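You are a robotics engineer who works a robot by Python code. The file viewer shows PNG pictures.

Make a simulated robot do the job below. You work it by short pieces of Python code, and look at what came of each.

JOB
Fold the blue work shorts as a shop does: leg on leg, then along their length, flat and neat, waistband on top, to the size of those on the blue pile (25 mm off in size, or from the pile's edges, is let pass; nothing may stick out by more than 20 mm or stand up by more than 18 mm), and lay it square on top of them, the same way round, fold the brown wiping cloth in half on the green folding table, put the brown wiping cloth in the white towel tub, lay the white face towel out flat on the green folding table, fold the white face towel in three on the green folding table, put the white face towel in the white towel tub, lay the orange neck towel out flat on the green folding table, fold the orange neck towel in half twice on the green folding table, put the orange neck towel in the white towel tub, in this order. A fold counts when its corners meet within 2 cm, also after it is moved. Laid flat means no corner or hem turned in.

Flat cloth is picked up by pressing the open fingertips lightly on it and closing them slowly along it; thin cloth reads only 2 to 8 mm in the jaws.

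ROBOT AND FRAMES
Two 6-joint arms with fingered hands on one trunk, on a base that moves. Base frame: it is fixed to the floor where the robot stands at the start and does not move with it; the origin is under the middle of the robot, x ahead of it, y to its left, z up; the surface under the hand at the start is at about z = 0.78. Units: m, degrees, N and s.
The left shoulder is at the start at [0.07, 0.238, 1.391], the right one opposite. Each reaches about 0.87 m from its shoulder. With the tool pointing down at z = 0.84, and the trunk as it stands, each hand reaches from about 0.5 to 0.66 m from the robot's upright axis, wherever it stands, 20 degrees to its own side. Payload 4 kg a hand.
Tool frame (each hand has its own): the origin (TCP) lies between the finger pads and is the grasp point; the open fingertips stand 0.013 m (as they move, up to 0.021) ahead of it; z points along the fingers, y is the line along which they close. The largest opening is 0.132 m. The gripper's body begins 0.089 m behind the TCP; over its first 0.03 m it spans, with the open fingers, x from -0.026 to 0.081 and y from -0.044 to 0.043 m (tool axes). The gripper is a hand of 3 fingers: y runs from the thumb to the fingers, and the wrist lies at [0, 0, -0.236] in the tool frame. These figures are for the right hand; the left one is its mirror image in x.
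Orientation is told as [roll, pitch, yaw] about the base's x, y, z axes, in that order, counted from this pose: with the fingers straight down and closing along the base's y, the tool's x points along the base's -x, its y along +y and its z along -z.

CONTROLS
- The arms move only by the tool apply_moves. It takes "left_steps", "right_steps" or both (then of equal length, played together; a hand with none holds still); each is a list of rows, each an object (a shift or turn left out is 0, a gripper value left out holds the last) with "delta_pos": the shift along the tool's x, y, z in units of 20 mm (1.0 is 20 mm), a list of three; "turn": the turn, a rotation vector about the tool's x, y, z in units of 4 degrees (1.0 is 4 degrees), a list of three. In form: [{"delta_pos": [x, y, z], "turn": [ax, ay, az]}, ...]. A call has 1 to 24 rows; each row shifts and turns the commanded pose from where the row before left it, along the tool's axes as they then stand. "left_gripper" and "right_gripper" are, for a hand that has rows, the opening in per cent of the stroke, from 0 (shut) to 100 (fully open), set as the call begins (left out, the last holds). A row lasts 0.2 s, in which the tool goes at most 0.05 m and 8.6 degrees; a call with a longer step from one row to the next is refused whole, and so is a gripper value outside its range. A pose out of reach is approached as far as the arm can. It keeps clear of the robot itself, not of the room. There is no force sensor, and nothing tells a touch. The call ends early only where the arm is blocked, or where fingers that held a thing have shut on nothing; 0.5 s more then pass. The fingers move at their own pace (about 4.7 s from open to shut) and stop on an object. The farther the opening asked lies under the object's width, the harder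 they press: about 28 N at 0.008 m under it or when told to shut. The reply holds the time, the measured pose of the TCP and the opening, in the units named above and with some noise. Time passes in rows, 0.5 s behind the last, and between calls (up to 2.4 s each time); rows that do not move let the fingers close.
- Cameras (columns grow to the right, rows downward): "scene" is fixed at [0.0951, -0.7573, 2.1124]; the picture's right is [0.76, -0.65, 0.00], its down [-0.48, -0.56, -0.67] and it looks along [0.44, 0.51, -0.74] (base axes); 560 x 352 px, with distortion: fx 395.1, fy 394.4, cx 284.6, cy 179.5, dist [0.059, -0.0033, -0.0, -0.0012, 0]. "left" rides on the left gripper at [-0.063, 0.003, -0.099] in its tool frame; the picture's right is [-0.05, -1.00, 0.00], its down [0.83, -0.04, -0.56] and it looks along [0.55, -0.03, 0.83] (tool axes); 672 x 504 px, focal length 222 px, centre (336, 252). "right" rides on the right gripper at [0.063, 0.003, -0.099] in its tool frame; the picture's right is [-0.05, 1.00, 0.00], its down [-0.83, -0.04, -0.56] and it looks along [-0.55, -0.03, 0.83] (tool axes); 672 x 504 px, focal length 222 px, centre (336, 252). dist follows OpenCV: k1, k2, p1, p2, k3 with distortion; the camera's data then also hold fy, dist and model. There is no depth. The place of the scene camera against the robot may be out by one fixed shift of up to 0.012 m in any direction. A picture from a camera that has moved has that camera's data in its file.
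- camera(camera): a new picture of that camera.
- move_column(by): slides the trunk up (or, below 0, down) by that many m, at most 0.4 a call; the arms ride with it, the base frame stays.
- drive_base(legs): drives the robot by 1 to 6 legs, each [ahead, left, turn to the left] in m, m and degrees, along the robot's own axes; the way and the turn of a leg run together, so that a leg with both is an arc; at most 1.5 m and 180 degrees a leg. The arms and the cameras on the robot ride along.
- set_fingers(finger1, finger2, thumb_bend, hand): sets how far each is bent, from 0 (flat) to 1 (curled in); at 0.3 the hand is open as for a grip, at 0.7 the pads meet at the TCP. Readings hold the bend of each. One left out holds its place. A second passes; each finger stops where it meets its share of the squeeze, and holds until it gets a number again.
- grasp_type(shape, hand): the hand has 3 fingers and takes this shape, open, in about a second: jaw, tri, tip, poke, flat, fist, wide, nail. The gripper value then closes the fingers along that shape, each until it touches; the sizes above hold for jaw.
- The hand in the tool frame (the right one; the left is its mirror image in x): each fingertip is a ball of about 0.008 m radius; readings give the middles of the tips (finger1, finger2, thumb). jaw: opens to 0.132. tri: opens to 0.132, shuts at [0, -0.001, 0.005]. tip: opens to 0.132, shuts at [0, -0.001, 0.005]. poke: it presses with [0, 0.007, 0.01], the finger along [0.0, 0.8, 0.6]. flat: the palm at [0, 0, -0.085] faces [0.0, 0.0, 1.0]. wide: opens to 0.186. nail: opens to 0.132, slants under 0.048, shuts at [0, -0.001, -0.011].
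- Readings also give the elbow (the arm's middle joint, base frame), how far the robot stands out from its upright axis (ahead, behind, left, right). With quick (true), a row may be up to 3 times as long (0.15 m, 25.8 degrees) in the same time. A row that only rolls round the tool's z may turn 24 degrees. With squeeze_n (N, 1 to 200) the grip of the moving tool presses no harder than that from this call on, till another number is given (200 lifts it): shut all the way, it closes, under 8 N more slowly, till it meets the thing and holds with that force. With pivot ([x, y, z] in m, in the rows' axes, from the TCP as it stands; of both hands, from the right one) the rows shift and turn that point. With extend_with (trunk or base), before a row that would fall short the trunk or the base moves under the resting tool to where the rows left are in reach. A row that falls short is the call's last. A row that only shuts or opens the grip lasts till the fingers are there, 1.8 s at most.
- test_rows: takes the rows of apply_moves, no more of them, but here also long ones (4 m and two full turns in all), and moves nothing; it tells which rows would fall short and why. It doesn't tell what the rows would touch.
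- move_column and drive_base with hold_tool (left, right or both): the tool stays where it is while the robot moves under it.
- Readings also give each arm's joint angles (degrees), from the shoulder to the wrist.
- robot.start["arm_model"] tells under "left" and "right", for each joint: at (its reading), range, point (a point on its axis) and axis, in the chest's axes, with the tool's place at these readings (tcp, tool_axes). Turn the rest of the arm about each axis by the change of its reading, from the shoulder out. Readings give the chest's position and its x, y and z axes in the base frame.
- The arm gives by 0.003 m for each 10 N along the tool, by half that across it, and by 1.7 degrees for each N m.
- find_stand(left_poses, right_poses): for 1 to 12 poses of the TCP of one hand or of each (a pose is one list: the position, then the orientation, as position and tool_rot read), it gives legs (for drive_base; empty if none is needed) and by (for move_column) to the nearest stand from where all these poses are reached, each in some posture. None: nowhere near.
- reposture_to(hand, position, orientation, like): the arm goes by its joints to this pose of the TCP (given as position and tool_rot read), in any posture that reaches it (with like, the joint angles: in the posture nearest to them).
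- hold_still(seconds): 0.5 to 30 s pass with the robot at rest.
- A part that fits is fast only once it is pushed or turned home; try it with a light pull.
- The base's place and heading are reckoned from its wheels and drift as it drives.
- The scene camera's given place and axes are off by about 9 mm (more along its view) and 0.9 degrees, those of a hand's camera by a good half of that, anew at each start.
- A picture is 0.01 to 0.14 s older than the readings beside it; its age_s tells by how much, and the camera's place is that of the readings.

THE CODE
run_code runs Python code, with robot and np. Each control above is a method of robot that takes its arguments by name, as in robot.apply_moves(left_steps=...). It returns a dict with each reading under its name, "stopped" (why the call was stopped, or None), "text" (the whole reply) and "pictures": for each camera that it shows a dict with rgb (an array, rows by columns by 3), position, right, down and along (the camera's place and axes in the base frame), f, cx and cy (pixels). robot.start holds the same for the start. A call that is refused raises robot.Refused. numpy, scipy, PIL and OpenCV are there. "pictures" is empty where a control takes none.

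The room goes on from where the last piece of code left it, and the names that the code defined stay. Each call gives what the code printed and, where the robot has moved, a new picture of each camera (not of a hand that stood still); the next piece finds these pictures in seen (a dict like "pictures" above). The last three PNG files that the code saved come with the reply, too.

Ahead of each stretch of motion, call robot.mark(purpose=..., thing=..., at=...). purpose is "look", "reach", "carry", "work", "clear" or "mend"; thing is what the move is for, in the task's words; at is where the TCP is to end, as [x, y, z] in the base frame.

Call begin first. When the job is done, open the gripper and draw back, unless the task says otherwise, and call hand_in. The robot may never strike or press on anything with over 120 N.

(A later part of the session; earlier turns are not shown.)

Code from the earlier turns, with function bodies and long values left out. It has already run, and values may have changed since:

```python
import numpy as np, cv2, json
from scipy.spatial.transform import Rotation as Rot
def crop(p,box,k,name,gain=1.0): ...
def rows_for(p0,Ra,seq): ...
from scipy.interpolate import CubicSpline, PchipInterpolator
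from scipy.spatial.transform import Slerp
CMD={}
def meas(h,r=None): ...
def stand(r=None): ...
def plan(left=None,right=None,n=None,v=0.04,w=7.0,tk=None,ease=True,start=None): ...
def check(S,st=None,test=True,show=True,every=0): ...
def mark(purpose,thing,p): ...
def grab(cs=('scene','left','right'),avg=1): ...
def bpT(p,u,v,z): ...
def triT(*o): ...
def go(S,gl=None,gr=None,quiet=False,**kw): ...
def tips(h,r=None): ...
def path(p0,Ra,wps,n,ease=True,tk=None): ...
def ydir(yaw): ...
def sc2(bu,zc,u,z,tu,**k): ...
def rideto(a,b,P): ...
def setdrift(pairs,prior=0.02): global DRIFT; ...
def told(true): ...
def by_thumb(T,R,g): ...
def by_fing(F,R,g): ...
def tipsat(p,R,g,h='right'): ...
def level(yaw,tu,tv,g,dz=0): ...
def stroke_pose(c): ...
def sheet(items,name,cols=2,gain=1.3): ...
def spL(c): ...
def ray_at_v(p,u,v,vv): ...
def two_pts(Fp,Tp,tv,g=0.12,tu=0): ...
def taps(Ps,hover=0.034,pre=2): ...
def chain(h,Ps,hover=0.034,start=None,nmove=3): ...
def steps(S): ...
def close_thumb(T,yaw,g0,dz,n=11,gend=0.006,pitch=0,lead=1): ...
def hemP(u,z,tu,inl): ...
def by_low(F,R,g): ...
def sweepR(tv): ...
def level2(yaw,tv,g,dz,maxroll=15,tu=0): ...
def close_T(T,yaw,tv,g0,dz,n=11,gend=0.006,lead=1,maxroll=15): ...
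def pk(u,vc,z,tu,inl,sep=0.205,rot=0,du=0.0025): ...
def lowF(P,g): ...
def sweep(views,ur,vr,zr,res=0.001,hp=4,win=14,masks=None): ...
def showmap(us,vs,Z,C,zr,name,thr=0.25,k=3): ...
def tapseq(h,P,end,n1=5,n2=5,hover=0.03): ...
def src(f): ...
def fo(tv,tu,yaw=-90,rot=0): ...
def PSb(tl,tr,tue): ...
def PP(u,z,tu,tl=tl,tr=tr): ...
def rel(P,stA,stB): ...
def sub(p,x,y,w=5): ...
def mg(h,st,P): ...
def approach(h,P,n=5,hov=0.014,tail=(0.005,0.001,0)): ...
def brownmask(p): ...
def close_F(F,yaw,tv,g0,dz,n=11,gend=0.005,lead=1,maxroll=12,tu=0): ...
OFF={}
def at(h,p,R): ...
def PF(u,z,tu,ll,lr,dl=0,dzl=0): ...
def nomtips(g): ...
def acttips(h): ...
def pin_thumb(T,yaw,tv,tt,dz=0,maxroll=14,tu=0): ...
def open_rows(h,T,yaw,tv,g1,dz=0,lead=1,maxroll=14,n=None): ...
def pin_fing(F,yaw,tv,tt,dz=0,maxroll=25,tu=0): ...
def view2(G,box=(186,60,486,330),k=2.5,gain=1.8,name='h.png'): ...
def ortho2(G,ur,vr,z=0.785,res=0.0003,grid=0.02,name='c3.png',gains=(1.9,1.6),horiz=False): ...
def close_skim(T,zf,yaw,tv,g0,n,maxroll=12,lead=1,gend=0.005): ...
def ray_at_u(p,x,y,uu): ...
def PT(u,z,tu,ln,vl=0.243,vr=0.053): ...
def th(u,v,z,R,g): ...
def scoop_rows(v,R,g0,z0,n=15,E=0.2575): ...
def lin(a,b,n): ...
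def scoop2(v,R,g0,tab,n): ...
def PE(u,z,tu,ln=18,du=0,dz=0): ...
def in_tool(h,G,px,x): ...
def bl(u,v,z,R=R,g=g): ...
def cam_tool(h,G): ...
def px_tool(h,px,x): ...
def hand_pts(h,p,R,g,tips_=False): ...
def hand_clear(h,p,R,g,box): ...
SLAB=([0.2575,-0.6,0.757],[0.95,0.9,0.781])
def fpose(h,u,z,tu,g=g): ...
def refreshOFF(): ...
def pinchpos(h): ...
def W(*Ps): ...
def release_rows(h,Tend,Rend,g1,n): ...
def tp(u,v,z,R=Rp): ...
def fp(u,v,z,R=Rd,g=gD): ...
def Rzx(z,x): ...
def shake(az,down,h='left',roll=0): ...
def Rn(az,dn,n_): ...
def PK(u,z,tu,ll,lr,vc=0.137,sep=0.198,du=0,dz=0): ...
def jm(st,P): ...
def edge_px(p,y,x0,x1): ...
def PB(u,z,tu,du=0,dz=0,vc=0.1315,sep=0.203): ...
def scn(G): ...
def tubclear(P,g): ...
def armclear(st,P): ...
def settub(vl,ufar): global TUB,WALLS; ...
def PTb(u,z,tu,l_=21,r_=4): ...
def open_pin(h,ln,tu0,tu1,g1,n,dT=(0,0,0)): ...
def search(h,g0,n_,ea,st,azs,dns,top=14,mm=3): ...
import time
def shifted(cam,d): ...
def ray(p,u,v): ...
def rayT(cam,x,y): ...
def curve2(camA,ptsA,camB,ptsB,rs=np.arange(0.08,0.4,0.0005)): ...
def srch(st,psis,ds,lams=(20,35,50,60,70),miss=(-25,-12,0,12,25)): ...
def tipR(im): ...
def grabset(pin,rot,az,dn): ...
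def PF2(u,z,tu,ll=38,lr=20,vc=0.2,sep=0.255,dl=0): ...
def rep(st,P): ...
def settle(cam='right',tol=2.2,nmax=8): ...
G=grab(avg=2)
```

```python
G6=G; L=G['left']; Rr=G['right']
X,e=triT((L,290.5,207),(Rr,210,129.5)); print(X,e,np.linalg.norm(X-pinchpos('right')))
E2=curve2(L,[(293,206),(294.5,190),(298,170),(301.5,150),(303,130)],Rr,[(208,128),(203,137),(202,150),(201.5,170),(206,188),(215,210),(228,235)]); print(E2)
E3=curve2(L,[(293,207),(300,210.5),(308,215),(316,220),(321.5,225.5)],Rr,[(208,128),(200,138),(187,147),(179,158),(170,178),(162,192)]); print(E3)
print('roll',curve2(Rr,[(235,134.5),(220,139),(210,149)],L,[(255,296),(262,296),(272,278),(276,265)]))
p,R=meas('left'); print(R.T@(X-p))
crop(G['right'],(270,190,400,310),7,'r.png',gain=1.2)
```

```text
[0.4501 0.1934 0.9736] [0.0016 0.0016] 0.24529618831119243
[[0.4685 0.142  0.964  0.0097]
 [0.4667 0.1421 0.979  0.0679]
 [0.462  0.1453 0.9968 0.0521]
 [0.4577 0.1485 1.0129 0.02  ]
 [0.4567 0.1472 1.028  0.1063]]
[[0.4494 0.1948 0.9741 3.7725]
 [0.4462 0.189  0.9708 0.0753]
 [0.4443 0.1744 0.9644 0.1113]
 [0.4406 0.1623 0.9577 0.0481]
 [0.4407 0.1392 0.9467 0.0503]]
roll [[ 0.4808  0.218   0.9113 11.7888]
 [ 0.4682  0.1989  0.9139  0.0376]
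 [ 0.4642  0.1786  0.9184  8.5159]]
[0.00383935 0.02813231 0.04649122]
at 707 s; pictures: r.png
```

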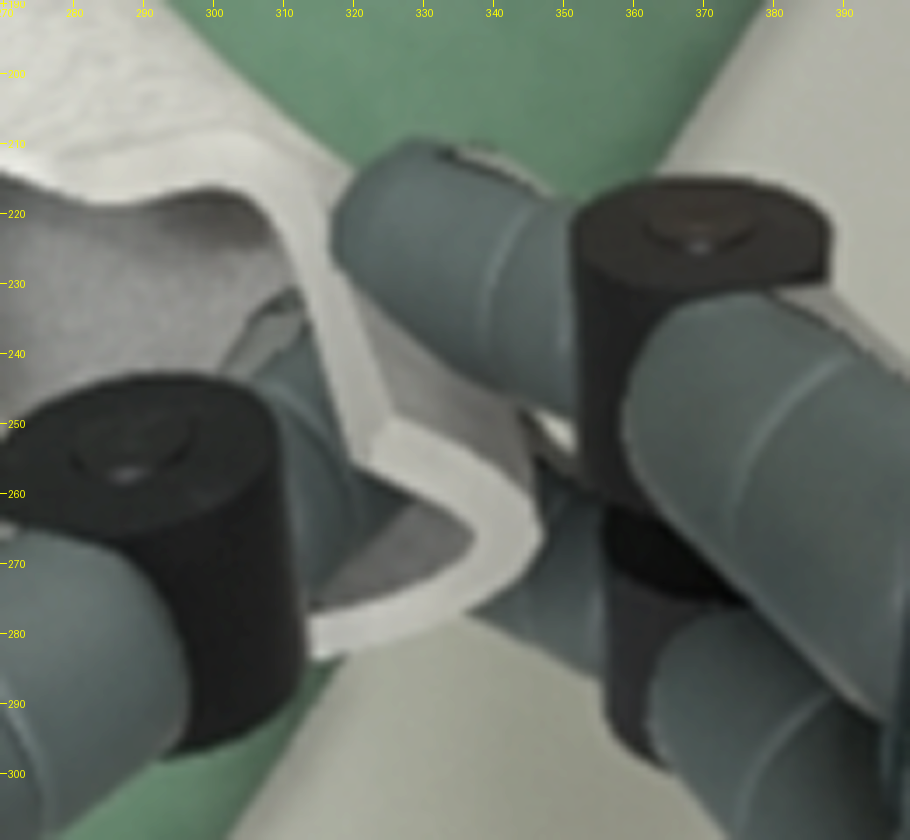

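```python
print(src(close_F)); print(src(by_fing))
eh=np.array([-0.02,-0.36,0.93]); es=np.array([-0.22,-0.9,-0.38]); nL=np.cross(eh,es); nL/=np.linalg.norm(nL); print(nL)
g=X+0.017*eh+0.018*es; print(g)
st=stand()
for az,dn in[(-80,-12),(-80,-6),(-78,-6),(-78,0),(-75,-8)]:
    R=Rn(az,dn,nL); P=(g-R@[0,0.010,0.005],R); print(az,dn,rep(st,{'left':P}),rep(st,{'left':(g-R@[0,0.004,0.005],R)}),tipsat(*P,0.044).round(3).tolist())
```

```text
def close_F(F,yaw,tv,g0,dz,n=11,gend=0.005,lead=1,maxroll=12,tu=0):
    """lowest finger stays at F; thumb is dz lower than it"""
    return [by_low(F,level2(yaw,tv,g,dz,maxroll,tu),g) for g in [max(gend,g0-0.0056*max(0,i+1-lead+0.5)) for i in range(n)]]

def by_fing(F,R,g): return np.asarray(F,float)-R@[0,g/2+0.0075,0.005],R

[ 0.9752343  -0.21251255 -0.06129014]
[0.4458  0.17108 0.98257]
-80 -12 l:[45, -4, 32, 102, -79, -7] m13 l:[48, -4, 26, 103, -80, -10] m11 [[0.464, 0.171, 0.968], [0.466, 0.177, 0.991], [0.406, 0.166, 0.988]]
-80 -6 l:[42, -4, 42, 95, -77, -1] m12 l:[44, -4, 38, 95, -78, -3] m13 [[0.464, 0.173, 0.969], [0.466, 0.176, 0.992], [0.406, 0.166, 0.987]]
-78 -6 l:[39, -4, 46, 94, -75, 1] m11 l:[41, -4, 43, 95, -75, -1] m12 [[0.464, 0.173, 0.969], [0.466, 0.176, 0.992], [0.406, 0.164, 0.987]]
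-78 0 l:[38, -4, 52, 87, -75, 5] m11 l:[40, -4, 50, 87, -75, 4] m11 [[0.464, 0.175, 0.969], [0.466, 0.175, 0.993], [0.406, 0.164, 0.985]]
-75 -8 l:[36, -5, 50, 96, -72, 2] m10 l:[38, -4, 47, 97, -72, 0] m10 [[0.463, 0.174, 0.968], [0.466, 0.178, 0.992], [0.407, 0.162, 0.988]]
at 707 s; pictures: none, as the robot has not moved
```

```python
R=Rn(-80,-8,nL); Pg=(g-R@[0,0.009,0.005],R); Pw=(Pg[0]+np.array([0.004,0.04,-0.005]),R)
S=plan(left=[Pw,Pg],n=7); print(check(S))
mark('reach','white face towel',Pg[0])
r=go(S)
G=grab(avg=1)
crop(G['right'],(130,60,300,250),5,'r.png',gain=1.0)
crop(G['left'],(230,120,440,340),4.5,'l.png',gain=1.2)
```

```text
rows 7 tight: {}
every row is in reach
True
left at [0.4369 0.1745 0.9827] off cmd mm [ 0.8 -0.1 -0.3] gap 0.0448 bend [0.57, 0.57, 0.56] q [42.4, -3.9, 0.0, 40.3, 97.0, -77.9, -2.6]
right at [0.4991 0.1473 1.2141] off cmd mm [ 0.2 -0.2 -0.2] gap 0.0 bend [0.71, 0.71, 0.7] q [81.5, -6.9, 0.0, 50.3, 26.1, -105.2, -27.7]
stand [-0.223  0.213 -0.6    1.238] clock 709.3 stopped None
at 709 s; pictures: scene, left, r.png, l.png
```

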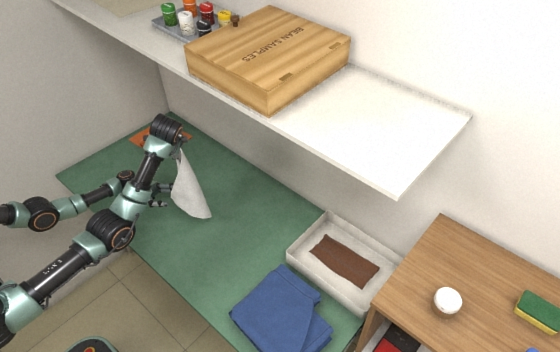

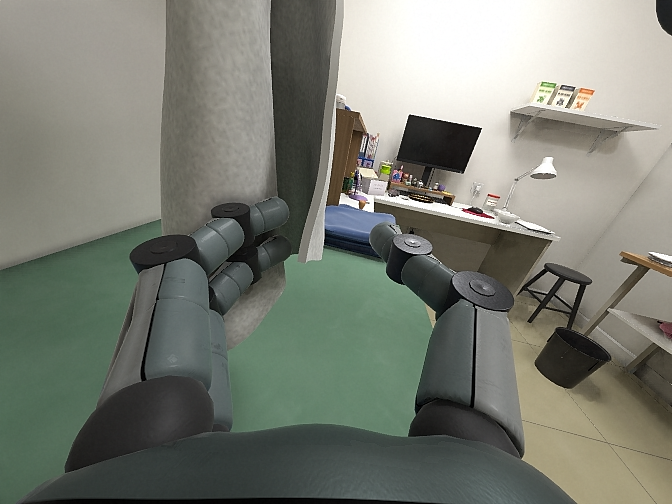

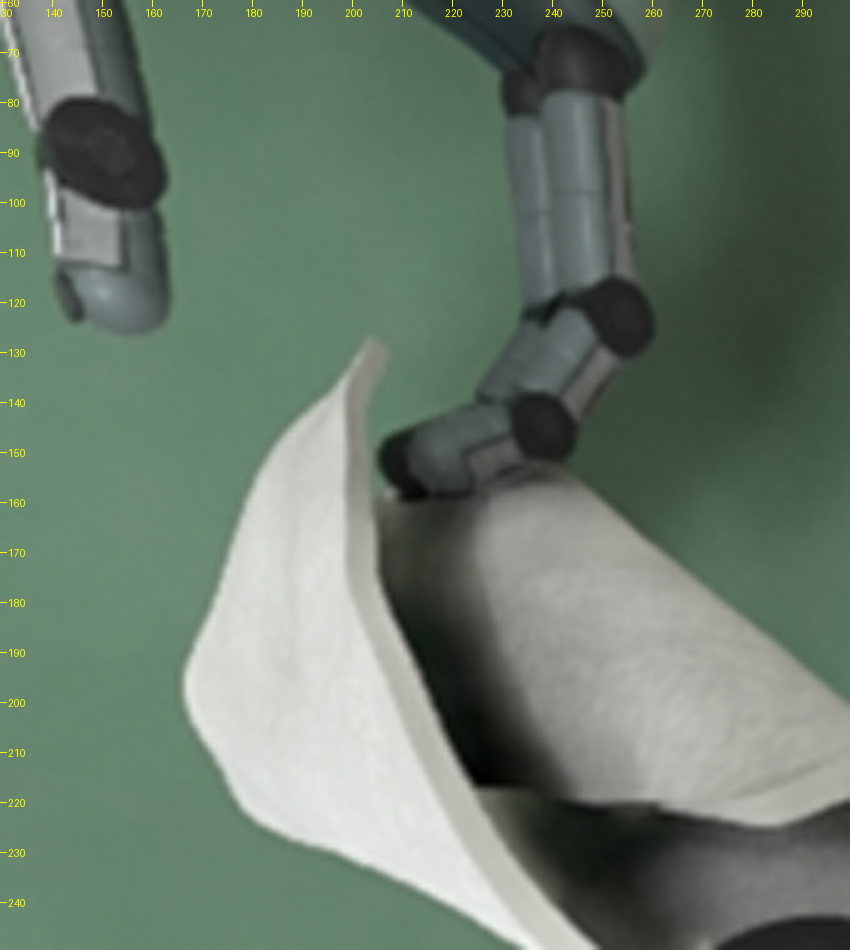

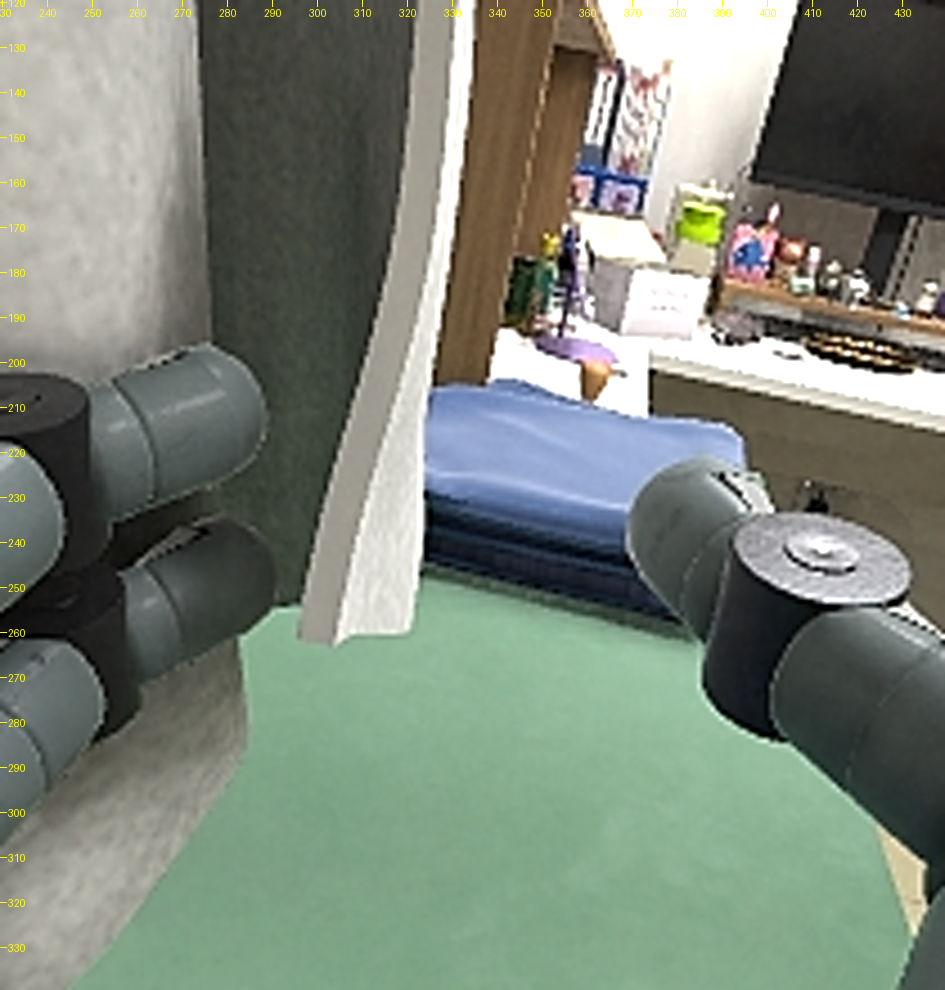

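```python
X,e=triT((G['left'],300,261.5),(G['right'],205,128.5)); p,R=meas('left'); print(X,e,R.T@(X-p))
p,R=CMD['left']; P1=(p+R@[0,0.007,0.001],R)
S={'left':path(p,R,[P1],7,ease=False)+[P1]*3}
r=go(S,gl=0)
G=grab(avg=1)
crop(G['right'],(130,60,300,250),5,'r.png',gain=1.0)
crop(G['left'],(230,120,440,340),4.5,'l.png',gain=1.2)
```

```text
[0.4463 0.1906 0.9733] [0.0021 0.0021] [ 0.00584108  0.01281252 -0.01544707]
left at [0.4427 0.1747 0.9816] off cmd mm [-0.5  0.  -0.7] gap 0.0 bend [0.72, 0.72, 0.7] q [44.6, -3.8, 0.0, 36.1, 97.5, -78.1, -4.5]
right at [0.4991 0.1472 1.2141] off cmd mm [ 0.2 -0.3 -0.2] gap 0.0 bend [0.71, 0.71, 0.7] q [81.5, -6.9, 0.0, 50.4, 26.1, -105.2, -27.7]
stand [-0.223  0.213 -0.6    1.238] clock 715.0 stopped None
at 715 s; pictures: scene, left, r.png, l.png
```

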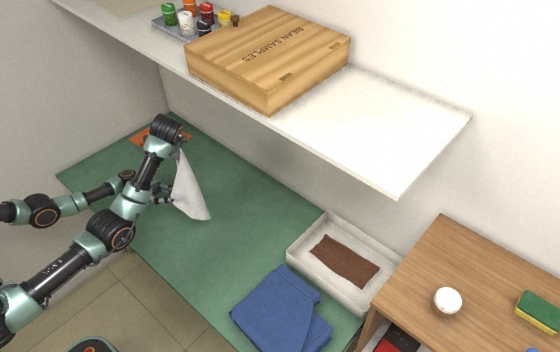

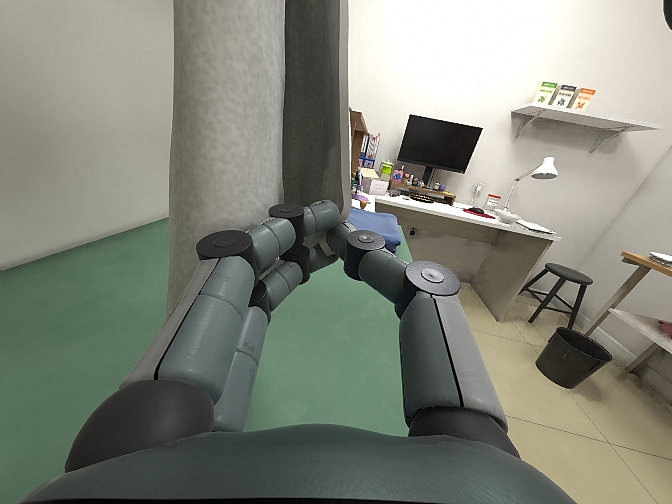

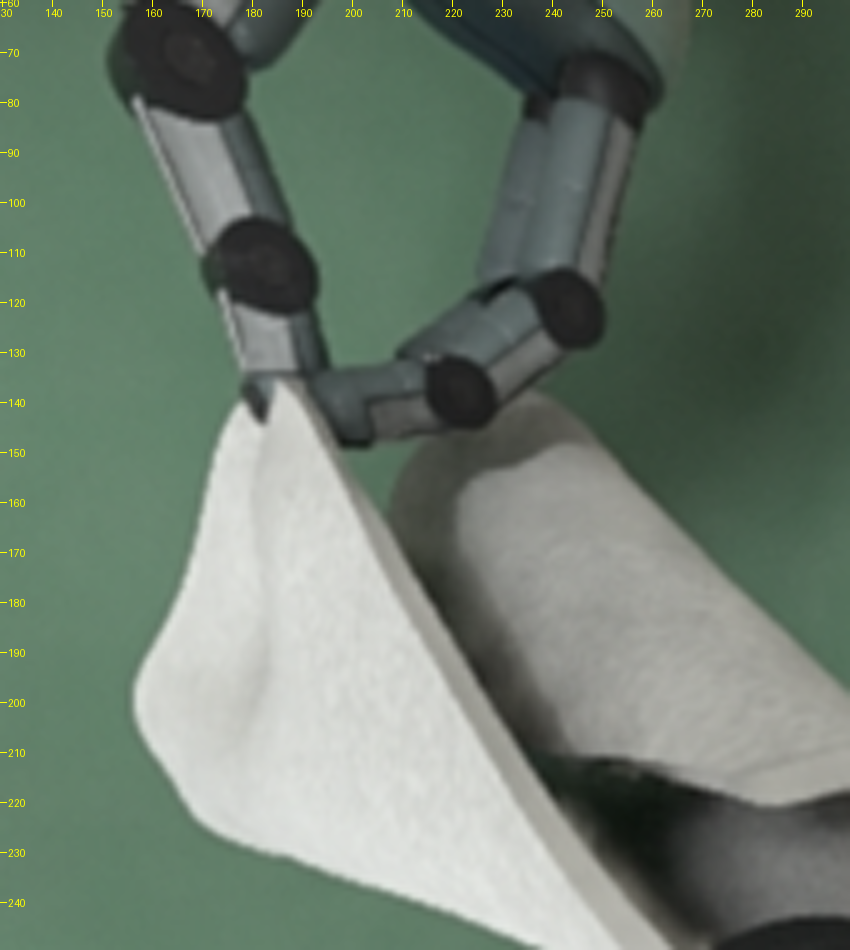

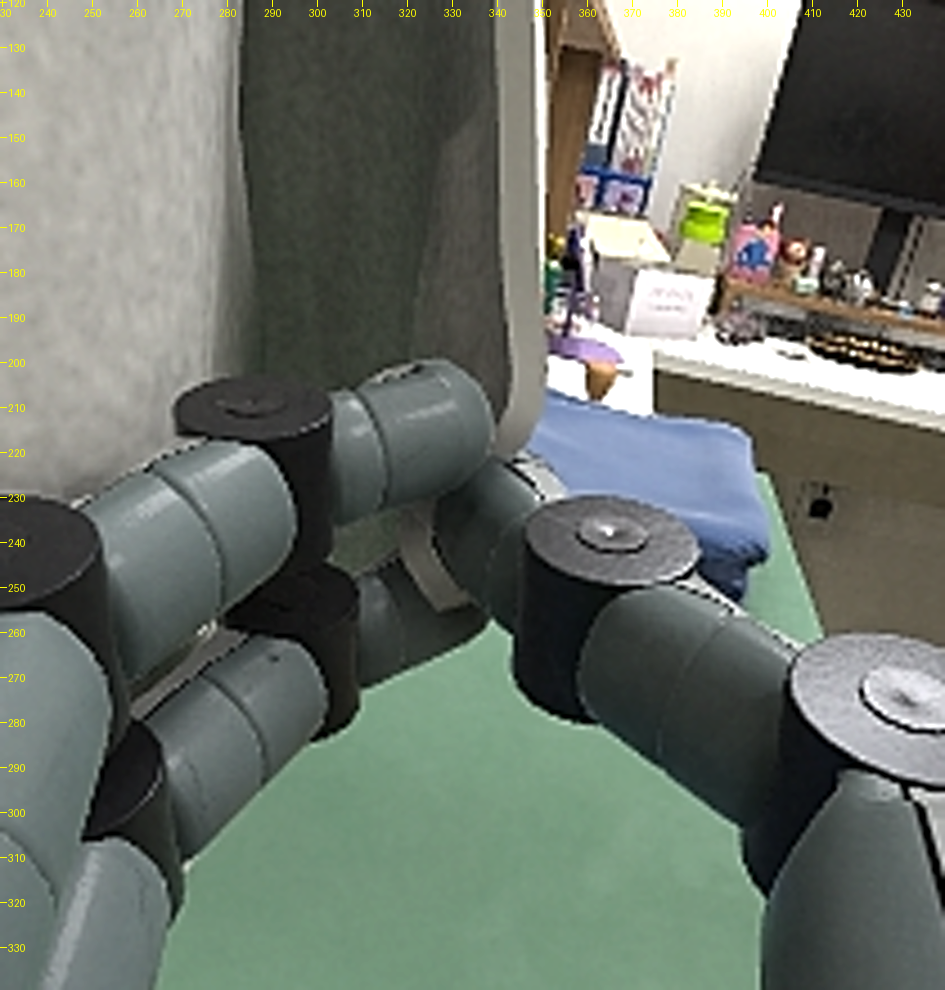

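```python
refreshOFF(); print(OFF)
def ease_(t,e=0.5): return (1-e)*t+e*(1-np.cos(np.pi*t))/2
pr0=CMD['right'][0]+CMD['right'][1]@OFF['right']; pl0=CMD['left'][0]+CMD['left'][1]@OFF['left']
N=32; ss=ease_(np.arange(1,N+1)/N,0.35)
PRp=PchipInterpolator([0,0.5,1],[pr0,[0.52,0.115,1.195],[0.57,0.078,1.15]]); PLp=PchipInterpolator([0,0.5,1],[pl0,[0.49,0.27,1.09],[0.57,0.32,1.15]])
SL=Slerp([0,1],Rot.from_matrix([CMD['left'][1],fo(-40,42)]))
S={'right':[at('right',PRp(t),fo(6+21*t,35+7*t,yaw=-90-172*t,rot=45*(1-t))) for t in ss],'left':[at('left',PLp(t),SL(t).as_matrix()) for t in ss]}
print(steps(S)); print(check(S,every=6,test=False))
print([round(float(np.linalg.norm(PRp(t)-PLp(t))),3) for t in ss[::3]])
for a,b in((0,16),(16,32)):
    pass
r_=robot.test_rows(**{h+'_steps':rows_for(*CMD[h],S[h][1::2]) for h in S}); print(r_['text'])
```

```text
{'left': array([ 0.00015 , -0.001725,  0.00455 ]), 'right': array([ 0.0005 , -0.0007 ,  0.00505])}
{'right': (np.float64(0.005), np.float64(7.7)), 'left': (np.float64(0.011), np.float64(2.7))}
0 left [0.445 0.18  0.988] [ 45.  -3.  37.  97. -78.  -4.]
0 right [0.499 0.146 1.214] [  82.   -7.   49.   26. -104.  -24.]
6 left [0.457 0.218 1.028] [ 44.   1.  52.  88. -79.   4.]
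6 right [0.503 0.135 1.211] [  80.   -6.   52.   27. -104.    9.]
12 left [0.478 0.258 1.072] [ 49.   4.  59.  78. -82.   7.]
12 right [0.512 0.12  1.203] [  77.   -4.   56.   28. -101.   51.]
18 left [0.505 0.289 1.109] [ 56.   6.  59.  66. -84.   5.]
18 right [0.525 0.104 1.192] [ 73.  -2.  59.  28. -98.  95.]
24 left [0.536 0.31  1.136] [ 64.   5.  56.  54. -85.  -2.]
24 right [0.544 0.089 1.173] [ 70.  -1.  59.  28. -92. 135.]
30 left [0.565 0.322 1.152] [ 69.   4.  50.  44. -82.  -8.]
30 right [0.564 0.078 1.155] [ 69.  -0.  58.  27. -86. 165.]
31 left [0.569 0.323 1.154] [ 70.   3.  50.  43. -82.  -9.]
31 right [0.566 0.076 1.153] [ 68.  -0.  57.  27. -85. 169.]
rows 32 tight: {'right j5': (10.887, 0), 'right j6': (3.18, 31)}
None
[0.23, 0.215, 0.2, 0.19, 0.187, 0.19, 0.197, 0.207, 0.219, 0.23, 0.239]
every row is in reach
left fingertips at the last pose, as now bent (base frame): [[0.523, 0.382, 1.16], [0.529, 0.401, 1.146], [0.519, 0.391, 1.148]]
right fingertips at the last pose, as now bent (base frame): [[0.559, 0.142, 1.145], [0.545, 0.161, 1.149], [0.557, 0.152, 1.154]]
at 718 s; pictures: scene
```

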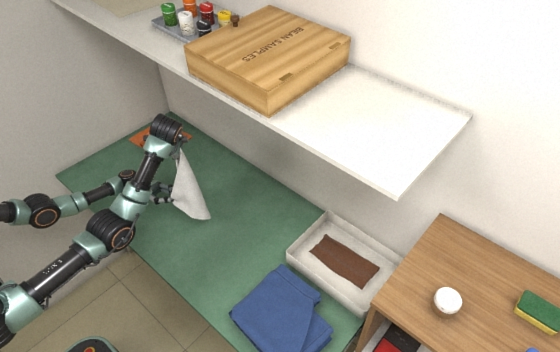

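```python
S['right']=[at('right',PRp(t),fo(6+21*t,35+7*t,yaw=-90-166*t,rot=45*(1-t))) for t in ss]
mark('carry','white face towel',S['right'][-1][0])
r=go(S)
settle('left')
G=grab(avg=1)
sheet([G['left']['rgb'],G['right']['rgb']],'h.png',gain=1.1)
crop(G['scene'],(130,100,290,260),5.5,'s.png')
```

```text
left at [0.5678 0.3228 1.1547] off cmd mm [-1.1 -0.1  0.9] gap 0.0 bend [0.72, 0.73, 0.7] q [69.2, 3.2, 0.0, 52.5, 42.7, -82.9, -7.8]
right at [0.5671 0.0755 1.1537] off cmd mm [ 0.8 -0.5  0.8] gap 0.0 bend [0.71, 0.71, 0.7] q [68.3, 0.1, 0.0, 58.7, 27.6, -85.7, 163.0]
stand [-0.223  0.213 -0.6    1.238] clock 725.7 stopped None
moved px 1028; moved px 0;
at 727 s; pictures: scene, right, left, h.png, s.png
```

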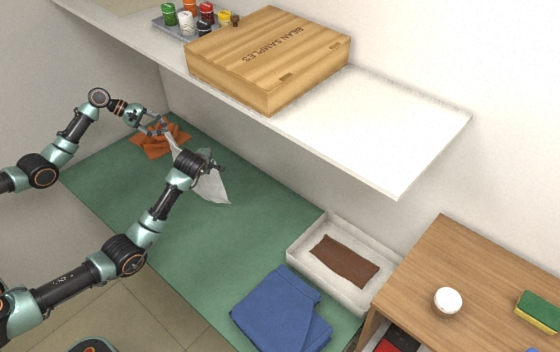

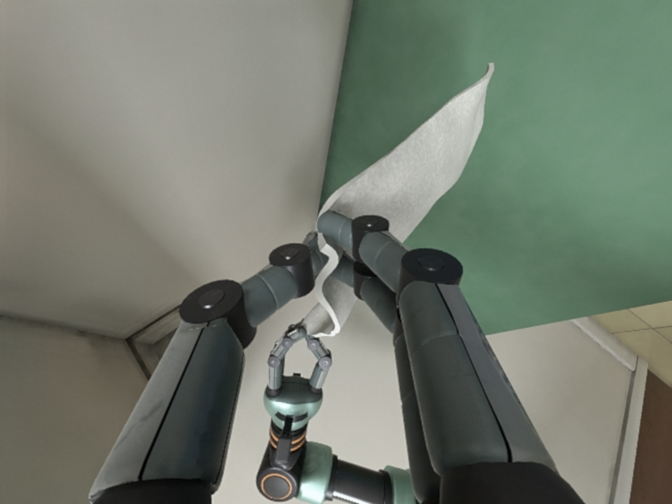

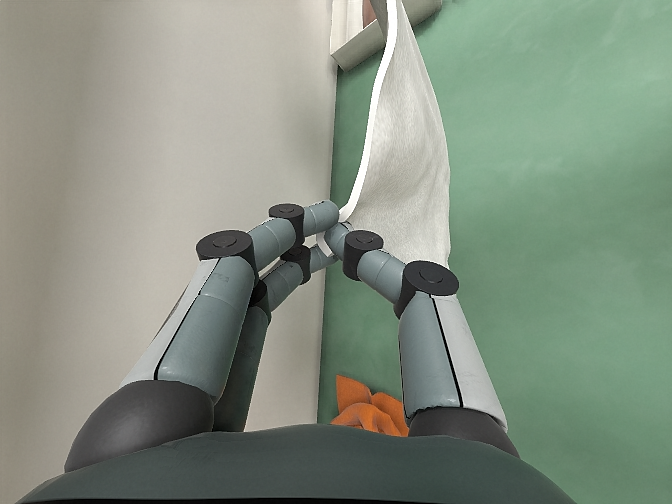

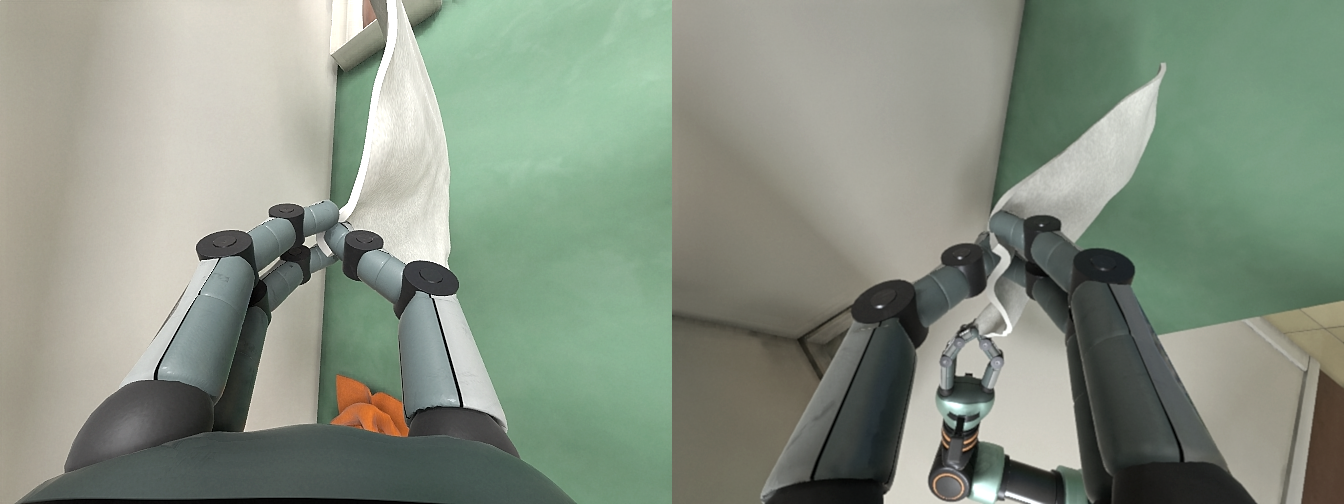

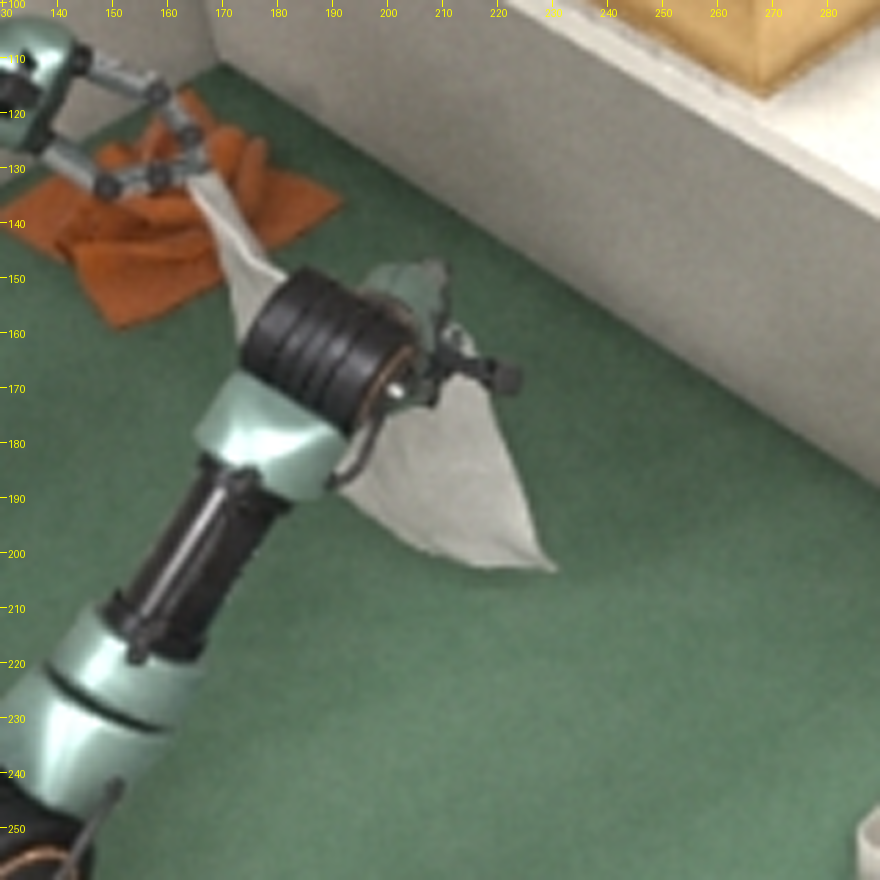

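```python
G7=G; print('C3',triT((G['right'],490,64),(scn(G),230.5,203)),pinchpos('right'),pinchpos('left'))
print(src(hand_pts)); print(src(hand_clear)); print(SLAB); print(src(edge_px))
print('back edge L',[bpT(G['left'],x,y,0.781).round(3).tolist() for x,y in[(335,100),(331,180),(320,380)]])
refreshOFF()
def PL_(u,z,tu,ll=40,lr=27,vc=0.199,sep=0.25): return {'left':at('left',[u,vc+sep/2,z],fo(-ll,tu)),'right':at('right',[u,vc-sep/2,z],fo(lr,tu,yaw=-256))}
for u,z,tu in[(0.285,0.803,62),(0.285,0.803,50),(0.285,0.808,55),(0.28,0.803,45)]:
    P=PL_(u,z,tu); print(u,z,tu,[hand_clear(h,*P[h],0.0,SLAB) for h in P],rep(stand(),P))
```

```text
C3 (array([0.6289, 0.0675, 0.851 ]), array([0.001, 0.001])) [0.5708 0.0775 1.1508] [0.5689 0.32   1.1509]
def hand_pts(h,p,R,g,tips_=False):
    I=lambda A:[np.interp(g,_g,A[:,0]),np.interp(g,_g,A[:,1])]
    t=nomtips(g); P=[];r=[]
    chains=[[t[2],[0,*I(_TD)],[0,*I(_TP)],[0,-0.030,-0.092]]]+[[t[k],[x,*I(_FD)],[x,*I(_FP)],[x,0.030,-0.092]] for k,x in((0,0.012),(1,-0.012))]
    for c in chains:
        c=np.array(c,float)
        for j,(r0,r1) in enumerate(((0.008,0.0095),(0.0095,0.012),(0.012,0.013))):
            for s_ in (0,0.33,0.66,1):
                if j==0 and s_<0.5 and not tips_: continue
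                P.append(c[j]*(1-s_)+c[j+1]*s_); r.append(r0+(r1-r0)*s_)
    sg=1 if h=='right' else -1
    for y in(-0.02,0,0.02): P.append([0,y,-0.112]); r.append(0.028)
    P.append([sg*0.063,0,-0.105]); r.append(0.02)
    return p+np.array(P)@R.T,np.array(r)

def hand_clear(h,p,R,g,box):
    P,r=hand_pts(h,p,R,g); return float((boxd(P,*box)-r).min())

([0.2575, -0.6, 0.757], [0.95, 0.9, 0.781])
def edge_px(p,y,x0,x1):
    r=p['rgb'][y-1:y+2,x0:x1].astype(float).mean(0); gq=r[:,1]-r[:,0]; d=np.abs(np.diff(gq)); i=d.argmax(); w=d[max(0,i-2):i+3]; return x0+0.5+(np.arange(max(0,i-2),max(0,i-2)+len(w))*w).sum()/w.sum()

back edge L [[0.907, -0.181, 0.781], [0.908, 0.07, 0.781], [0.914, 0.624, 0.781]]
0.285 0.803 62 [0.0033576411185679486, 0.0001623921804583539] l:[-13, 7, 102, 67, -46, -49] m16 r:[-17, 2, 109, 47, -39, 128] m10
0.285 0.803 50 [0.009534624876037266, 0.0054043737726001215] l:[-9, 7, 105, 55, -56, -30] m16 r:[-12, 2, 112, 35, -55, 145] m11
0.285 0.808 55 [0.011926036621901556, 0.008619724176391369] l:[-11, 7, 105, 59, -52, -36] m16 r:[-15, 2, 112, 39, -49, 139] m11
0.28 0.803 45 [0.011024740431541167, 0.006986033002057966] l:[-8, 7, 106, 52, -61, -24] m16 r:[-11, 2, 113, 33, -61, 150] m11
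at 727 s; pictures: none, as the robot has not moved
```

```python
S=plan(**W(PL_(0.587,1.11,44),PL_(0.565,1.06,46),PL_(0.45,0.945,50),PL_(0.34,0.845,53)),v=0.022); print(check(S,every=8))
mark('work','white face towel',PL_(0.285,0.803,53)['right'][0])
r=go(S)
G=grab(avg=1)
sheet([G['left']['rgb'],G['right']['rgb']],'h.png',gain=1.1)
crop(G['scene'],(100,130,280,280),5,'s.png')
```

```text
0 left [0.573 0.324 1.148] [ 70.   3.  48.  43. -81. -10.]
0 right [0.571 0.075 1.148] [ 68.  -0.  56.  28. -83. 162.]
8 left [0.557 0.327 1.053] [ 54.   4.  59.  46. -74. -16.]
8 right [0.555 0.071 1.053] [ 52.   0.  68.  29. -76. 158.]
16 left [0.439 0.327 0.939] [ 23.   6.  91.  49. -69. -17.]
16 right [0.437 0.071 0.939] [ 20.   1.  98.  30. -71. 155.]
24 left [0.349 0.327 0.857] [  2.   7. 101.  53. -60. -26.]
24 right [0.347 0.071 0.857] [ -1.   1. 108.  33. -59. 148.]
26 left [0.338 0.327 0.848] [ -0.   7. 102.  54. -58. -28.]
26 right [0.336 0.071 0.848] [ -3.   1. 109.  34. -57. 147.]
rows 27 tight: {'right j6': (9.91, 0), 'right j2': (10.698, 17)}
every row is in reach
True
left at [0.3387 0.3266 0.8484] off cmd mm [ 0.3 -0.1  0.7] gap 0.0 bend [0.72, 0.73, 0.7] q [0.1, 6.4, 0.0, 102.6, 52.8, -58.8, -27.1]
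right at [0.3364 0.0712 0.8483] off cmd mm [0.  0.1 0.7] gap 0.0 bend [0.71, 0.71, 0.7] q [-3.0, 1.8, 0.0, 109.3, 34.3, -57.8, 147.1]
stand [-0.226  0.213 -0.6    1.238] clock 734.1 stopped None
at 734 s; pictures: scene, right, left, h.png, s.png
```

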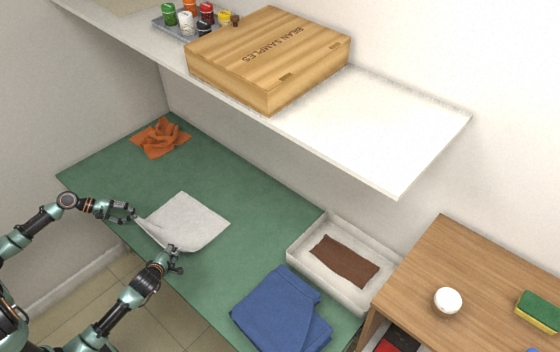

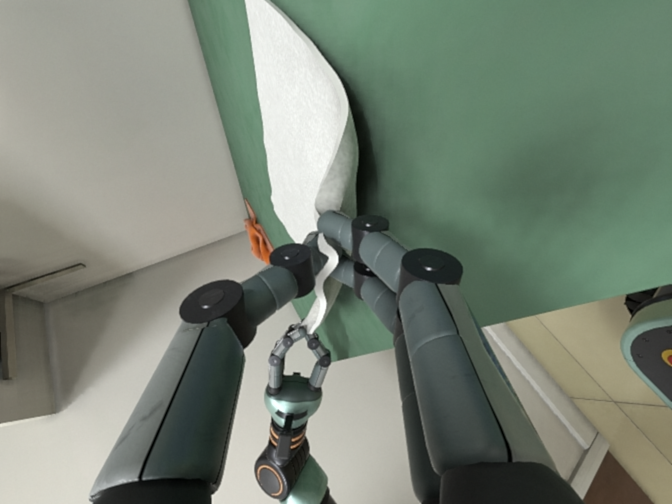

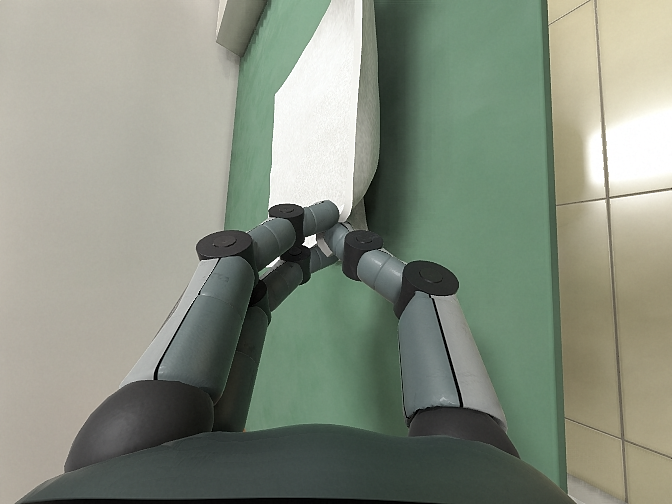

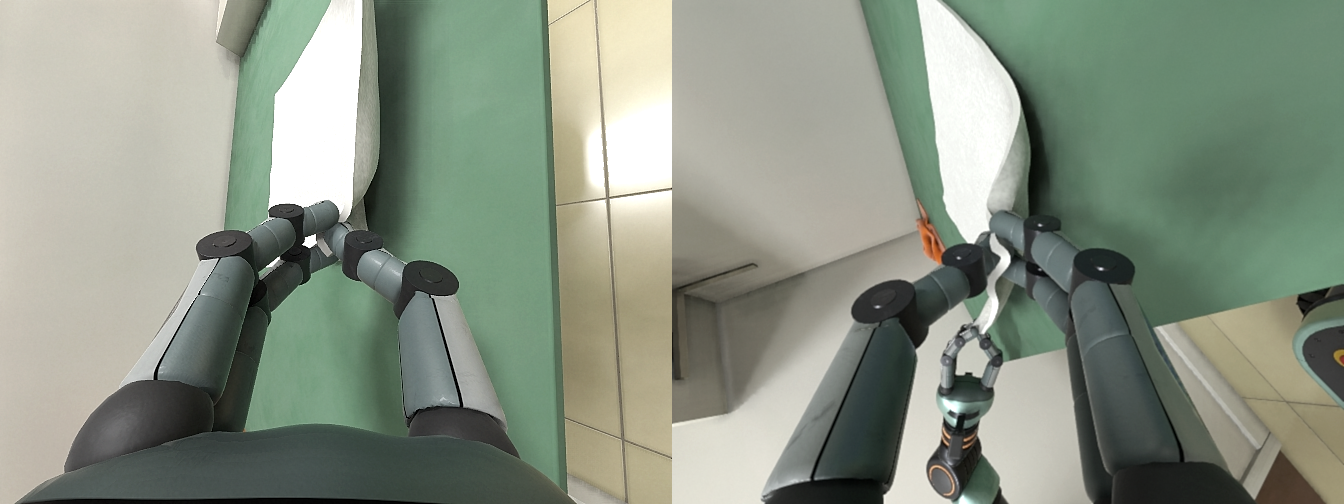

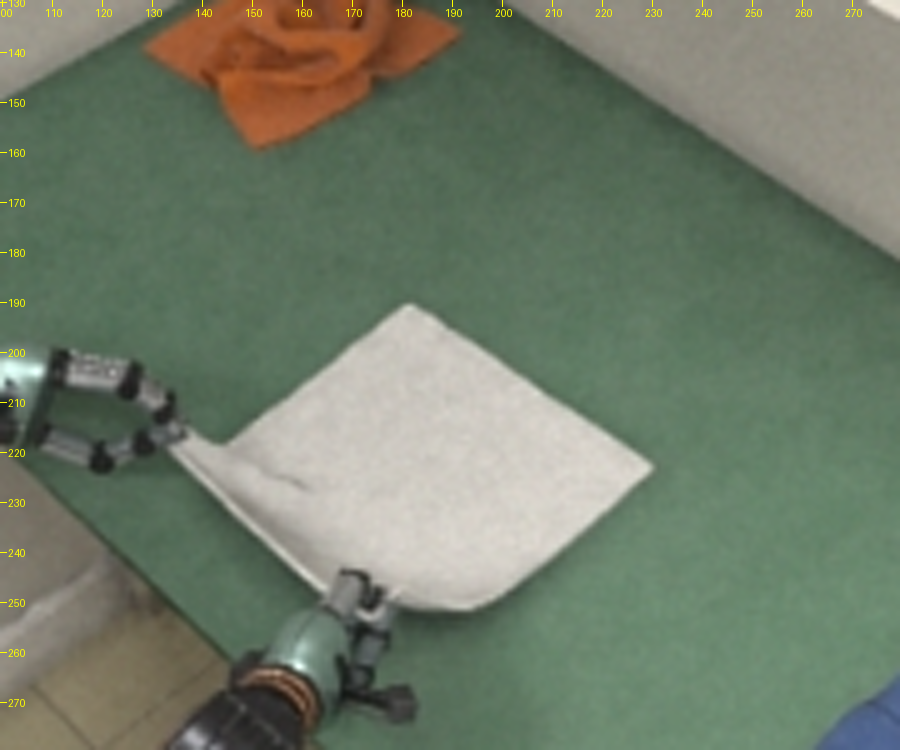

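```python
G8=G; Sc=scn(G); L=G['left']
print('far corners scene',bpT(Sc,181.3,190,0.785).round(3),bpT(Sc,230.4,222.9,0.785).round(3))
print('far right L',bpT(L,275,94,0.785).round(3))
crop(L,(500,60,620,300),4,'l.png',gain=1.3)
for y in(20,100,180,260,340,420):
    r_=L['rgb'][y-2:y+3,530:575].astype(float).mean(0); gsum=r_[:,1]; 
    xe=edge_px(L,y,535,580)
    print(y,round(xe,1),'lower edge',bpT(L,xe,y,0.757).round(4),np.round(gsum[5:35:1]).astype(int).tolist())
```

```text
far corners scene [0.574 0.332 0.785] [0.588 0.034 0.785]
far right L [0.596 0.04  0.785]
20 547.5 lower edge [0.2602 0.1953 0.757 ] [149, 149, 154, 150, 149, 142, 128, 96, 99, 99, 99, 96, 72, 189, 195, 193, 188, 189, 173, 176, 183, 177, 183, 177, 175, 189, 202, 196, 197, 198]
100 550.9 lower edge [0.2608 0.2448 0.757 ] [149, 148, 149, 148, 148, 150, 150, 147, 139, 130, 100, 102, 102, 102, 100, 90, 124, 184, 170, 169, 169, 171, 171, 172, 174, 175, 176, 178, 178, 179]
180 554.4 lower edge [0.2613 0.291  0.757 ] [144, 145, 144, 143, 143, 142, 143, 143, 145, 146, 144, 135, 131, 98, 98, 98, 98, 99, 96, 87, 162, 145, 145, 145, 145, 145, 146, 146, 147, 147]
260 557.6 lower edge [0.2619 0.3341 0.757 ] [142, 142, 143, 142, 143, 142, 142, 141, 141, 141, 143, 144, 143, 139, 131, 128, 91, 93, 96, 96, 94, 93, 86, 138, 138, 134, 135, 134, 134, 134]
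340 561.0 lower edge [0.2624 0.3746 0.757 ] [140, 140, 139, 139, 139, 138, 139, 138, 138, 138, 138, 139, 139, 140, 142, 141, 139, 132, 124, 100, 98, 98, 98, 98, 99, 93, 115, 127, 123, 123]
420 564.2 lower edge [0.2629 0.4127 0.757 ] [134, 134, 134, 135, 135, 135, 135, 135, 135, 136, 136, 135, 134, 134, 134, 134, 135, 137, 137, 133, 127, 120, 99, 97, 99, 99, 100, 99, 94, 102]
at 734 s; pictures: l.png
```

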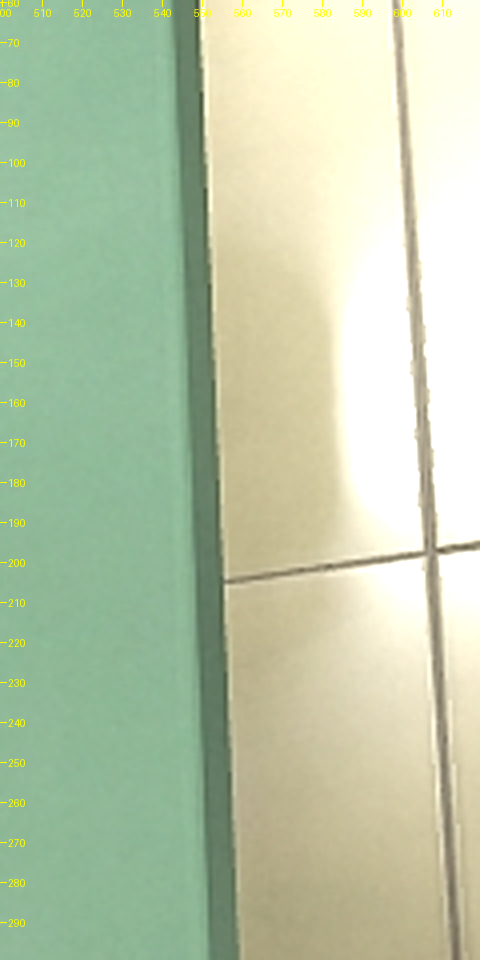

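```python
SLAB=([0.260,-0.6,0.757],[0.95,0.9,0.781])
def open_keep(h,P,digit,g1,n,a=None,dT=(0,0,0)):
    p,R=P; a=acttips(h) if a is None else a
    pick=(lambda t:t[2]) if digit=='thumb' else (lambda t:t[:2].mean(0))
    T0=p+R@pick(a); rows=[]
    for i in range(n):
        g=min(g1,0.0056*max(0,i-0.2)); k=min(1,g/0.03); tt=a+(nomtips(0.03)-a)*k if g<0.03 else nomtips(g)
        rows.append((T0+np.array(dT)*g/g1-R@pick(tt),R))
    return rows
Pe=PL_(0.286,0.802,52,sep=0.256)
S=plan(**W(PL_(0.31,0.82,52.5,sep=0.254),Pe),n=7); print(check(S),[hand_clear(h,*Pe[h],0.0,SLAB) for h in Pe])
r=go(S)
G=grab(avg=1)
sheet([G['left']['rgb'],G['right']['rgb']],'h.png',gain=1.0)
crop(G['scene'],(100,170,250,290),6,'s.png')
print(acttips('left'),acttips('right'),tips('left'),tips('right'))
```

```text
rows 7 tight: {'right j2': (11.203, 0)}
every row is in reach
True [0.007733835602879425, 0.003696832581902629]
left at [0.2843 0.3298 0.8051] off cmd mm [-0.2  0.1  0.4] gap 0.0 bend [0.72, 0.73, 0.7] q [-9.7, 7.4, 0.0, 104.7, 57.0, -53.9, -32.9]
right at [0.2828 0.0683 0.8052] off cmd mm [0.4 0.1 0.5] gap 0.0 bend [0.71, 0.71, 0.7] q [-13.1, 2.7, 0.0, 111.4, 37.5, -51.6, 142.7]
stand [-0.226  0.213 -0.6    1.238] clock 736.4 stopped None
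[[ 0.0123  0.0012  0.0052]
 [-0.0124  0.0026  0.0047]
 [-0.0004 -0.0043  0.003 ]] [[ 0.0116  0.0032  0.0064]
 [-0.0123  0.0045  0.0057]
 [-0.0006 -0.0043  0.0046]] [[0.2824 0.3173 0.8098]
 [0.2944 0.3359 0.7987]
 [0.2832 0.3276 0.8005]] [[0.2915 0.0605 0.7981]
 [0.2784 0.0805 0.7993]
 [0.2879 0.0718 0.8063]]
at 736 s; pictures: scene, right, left, h.png, s.png
```

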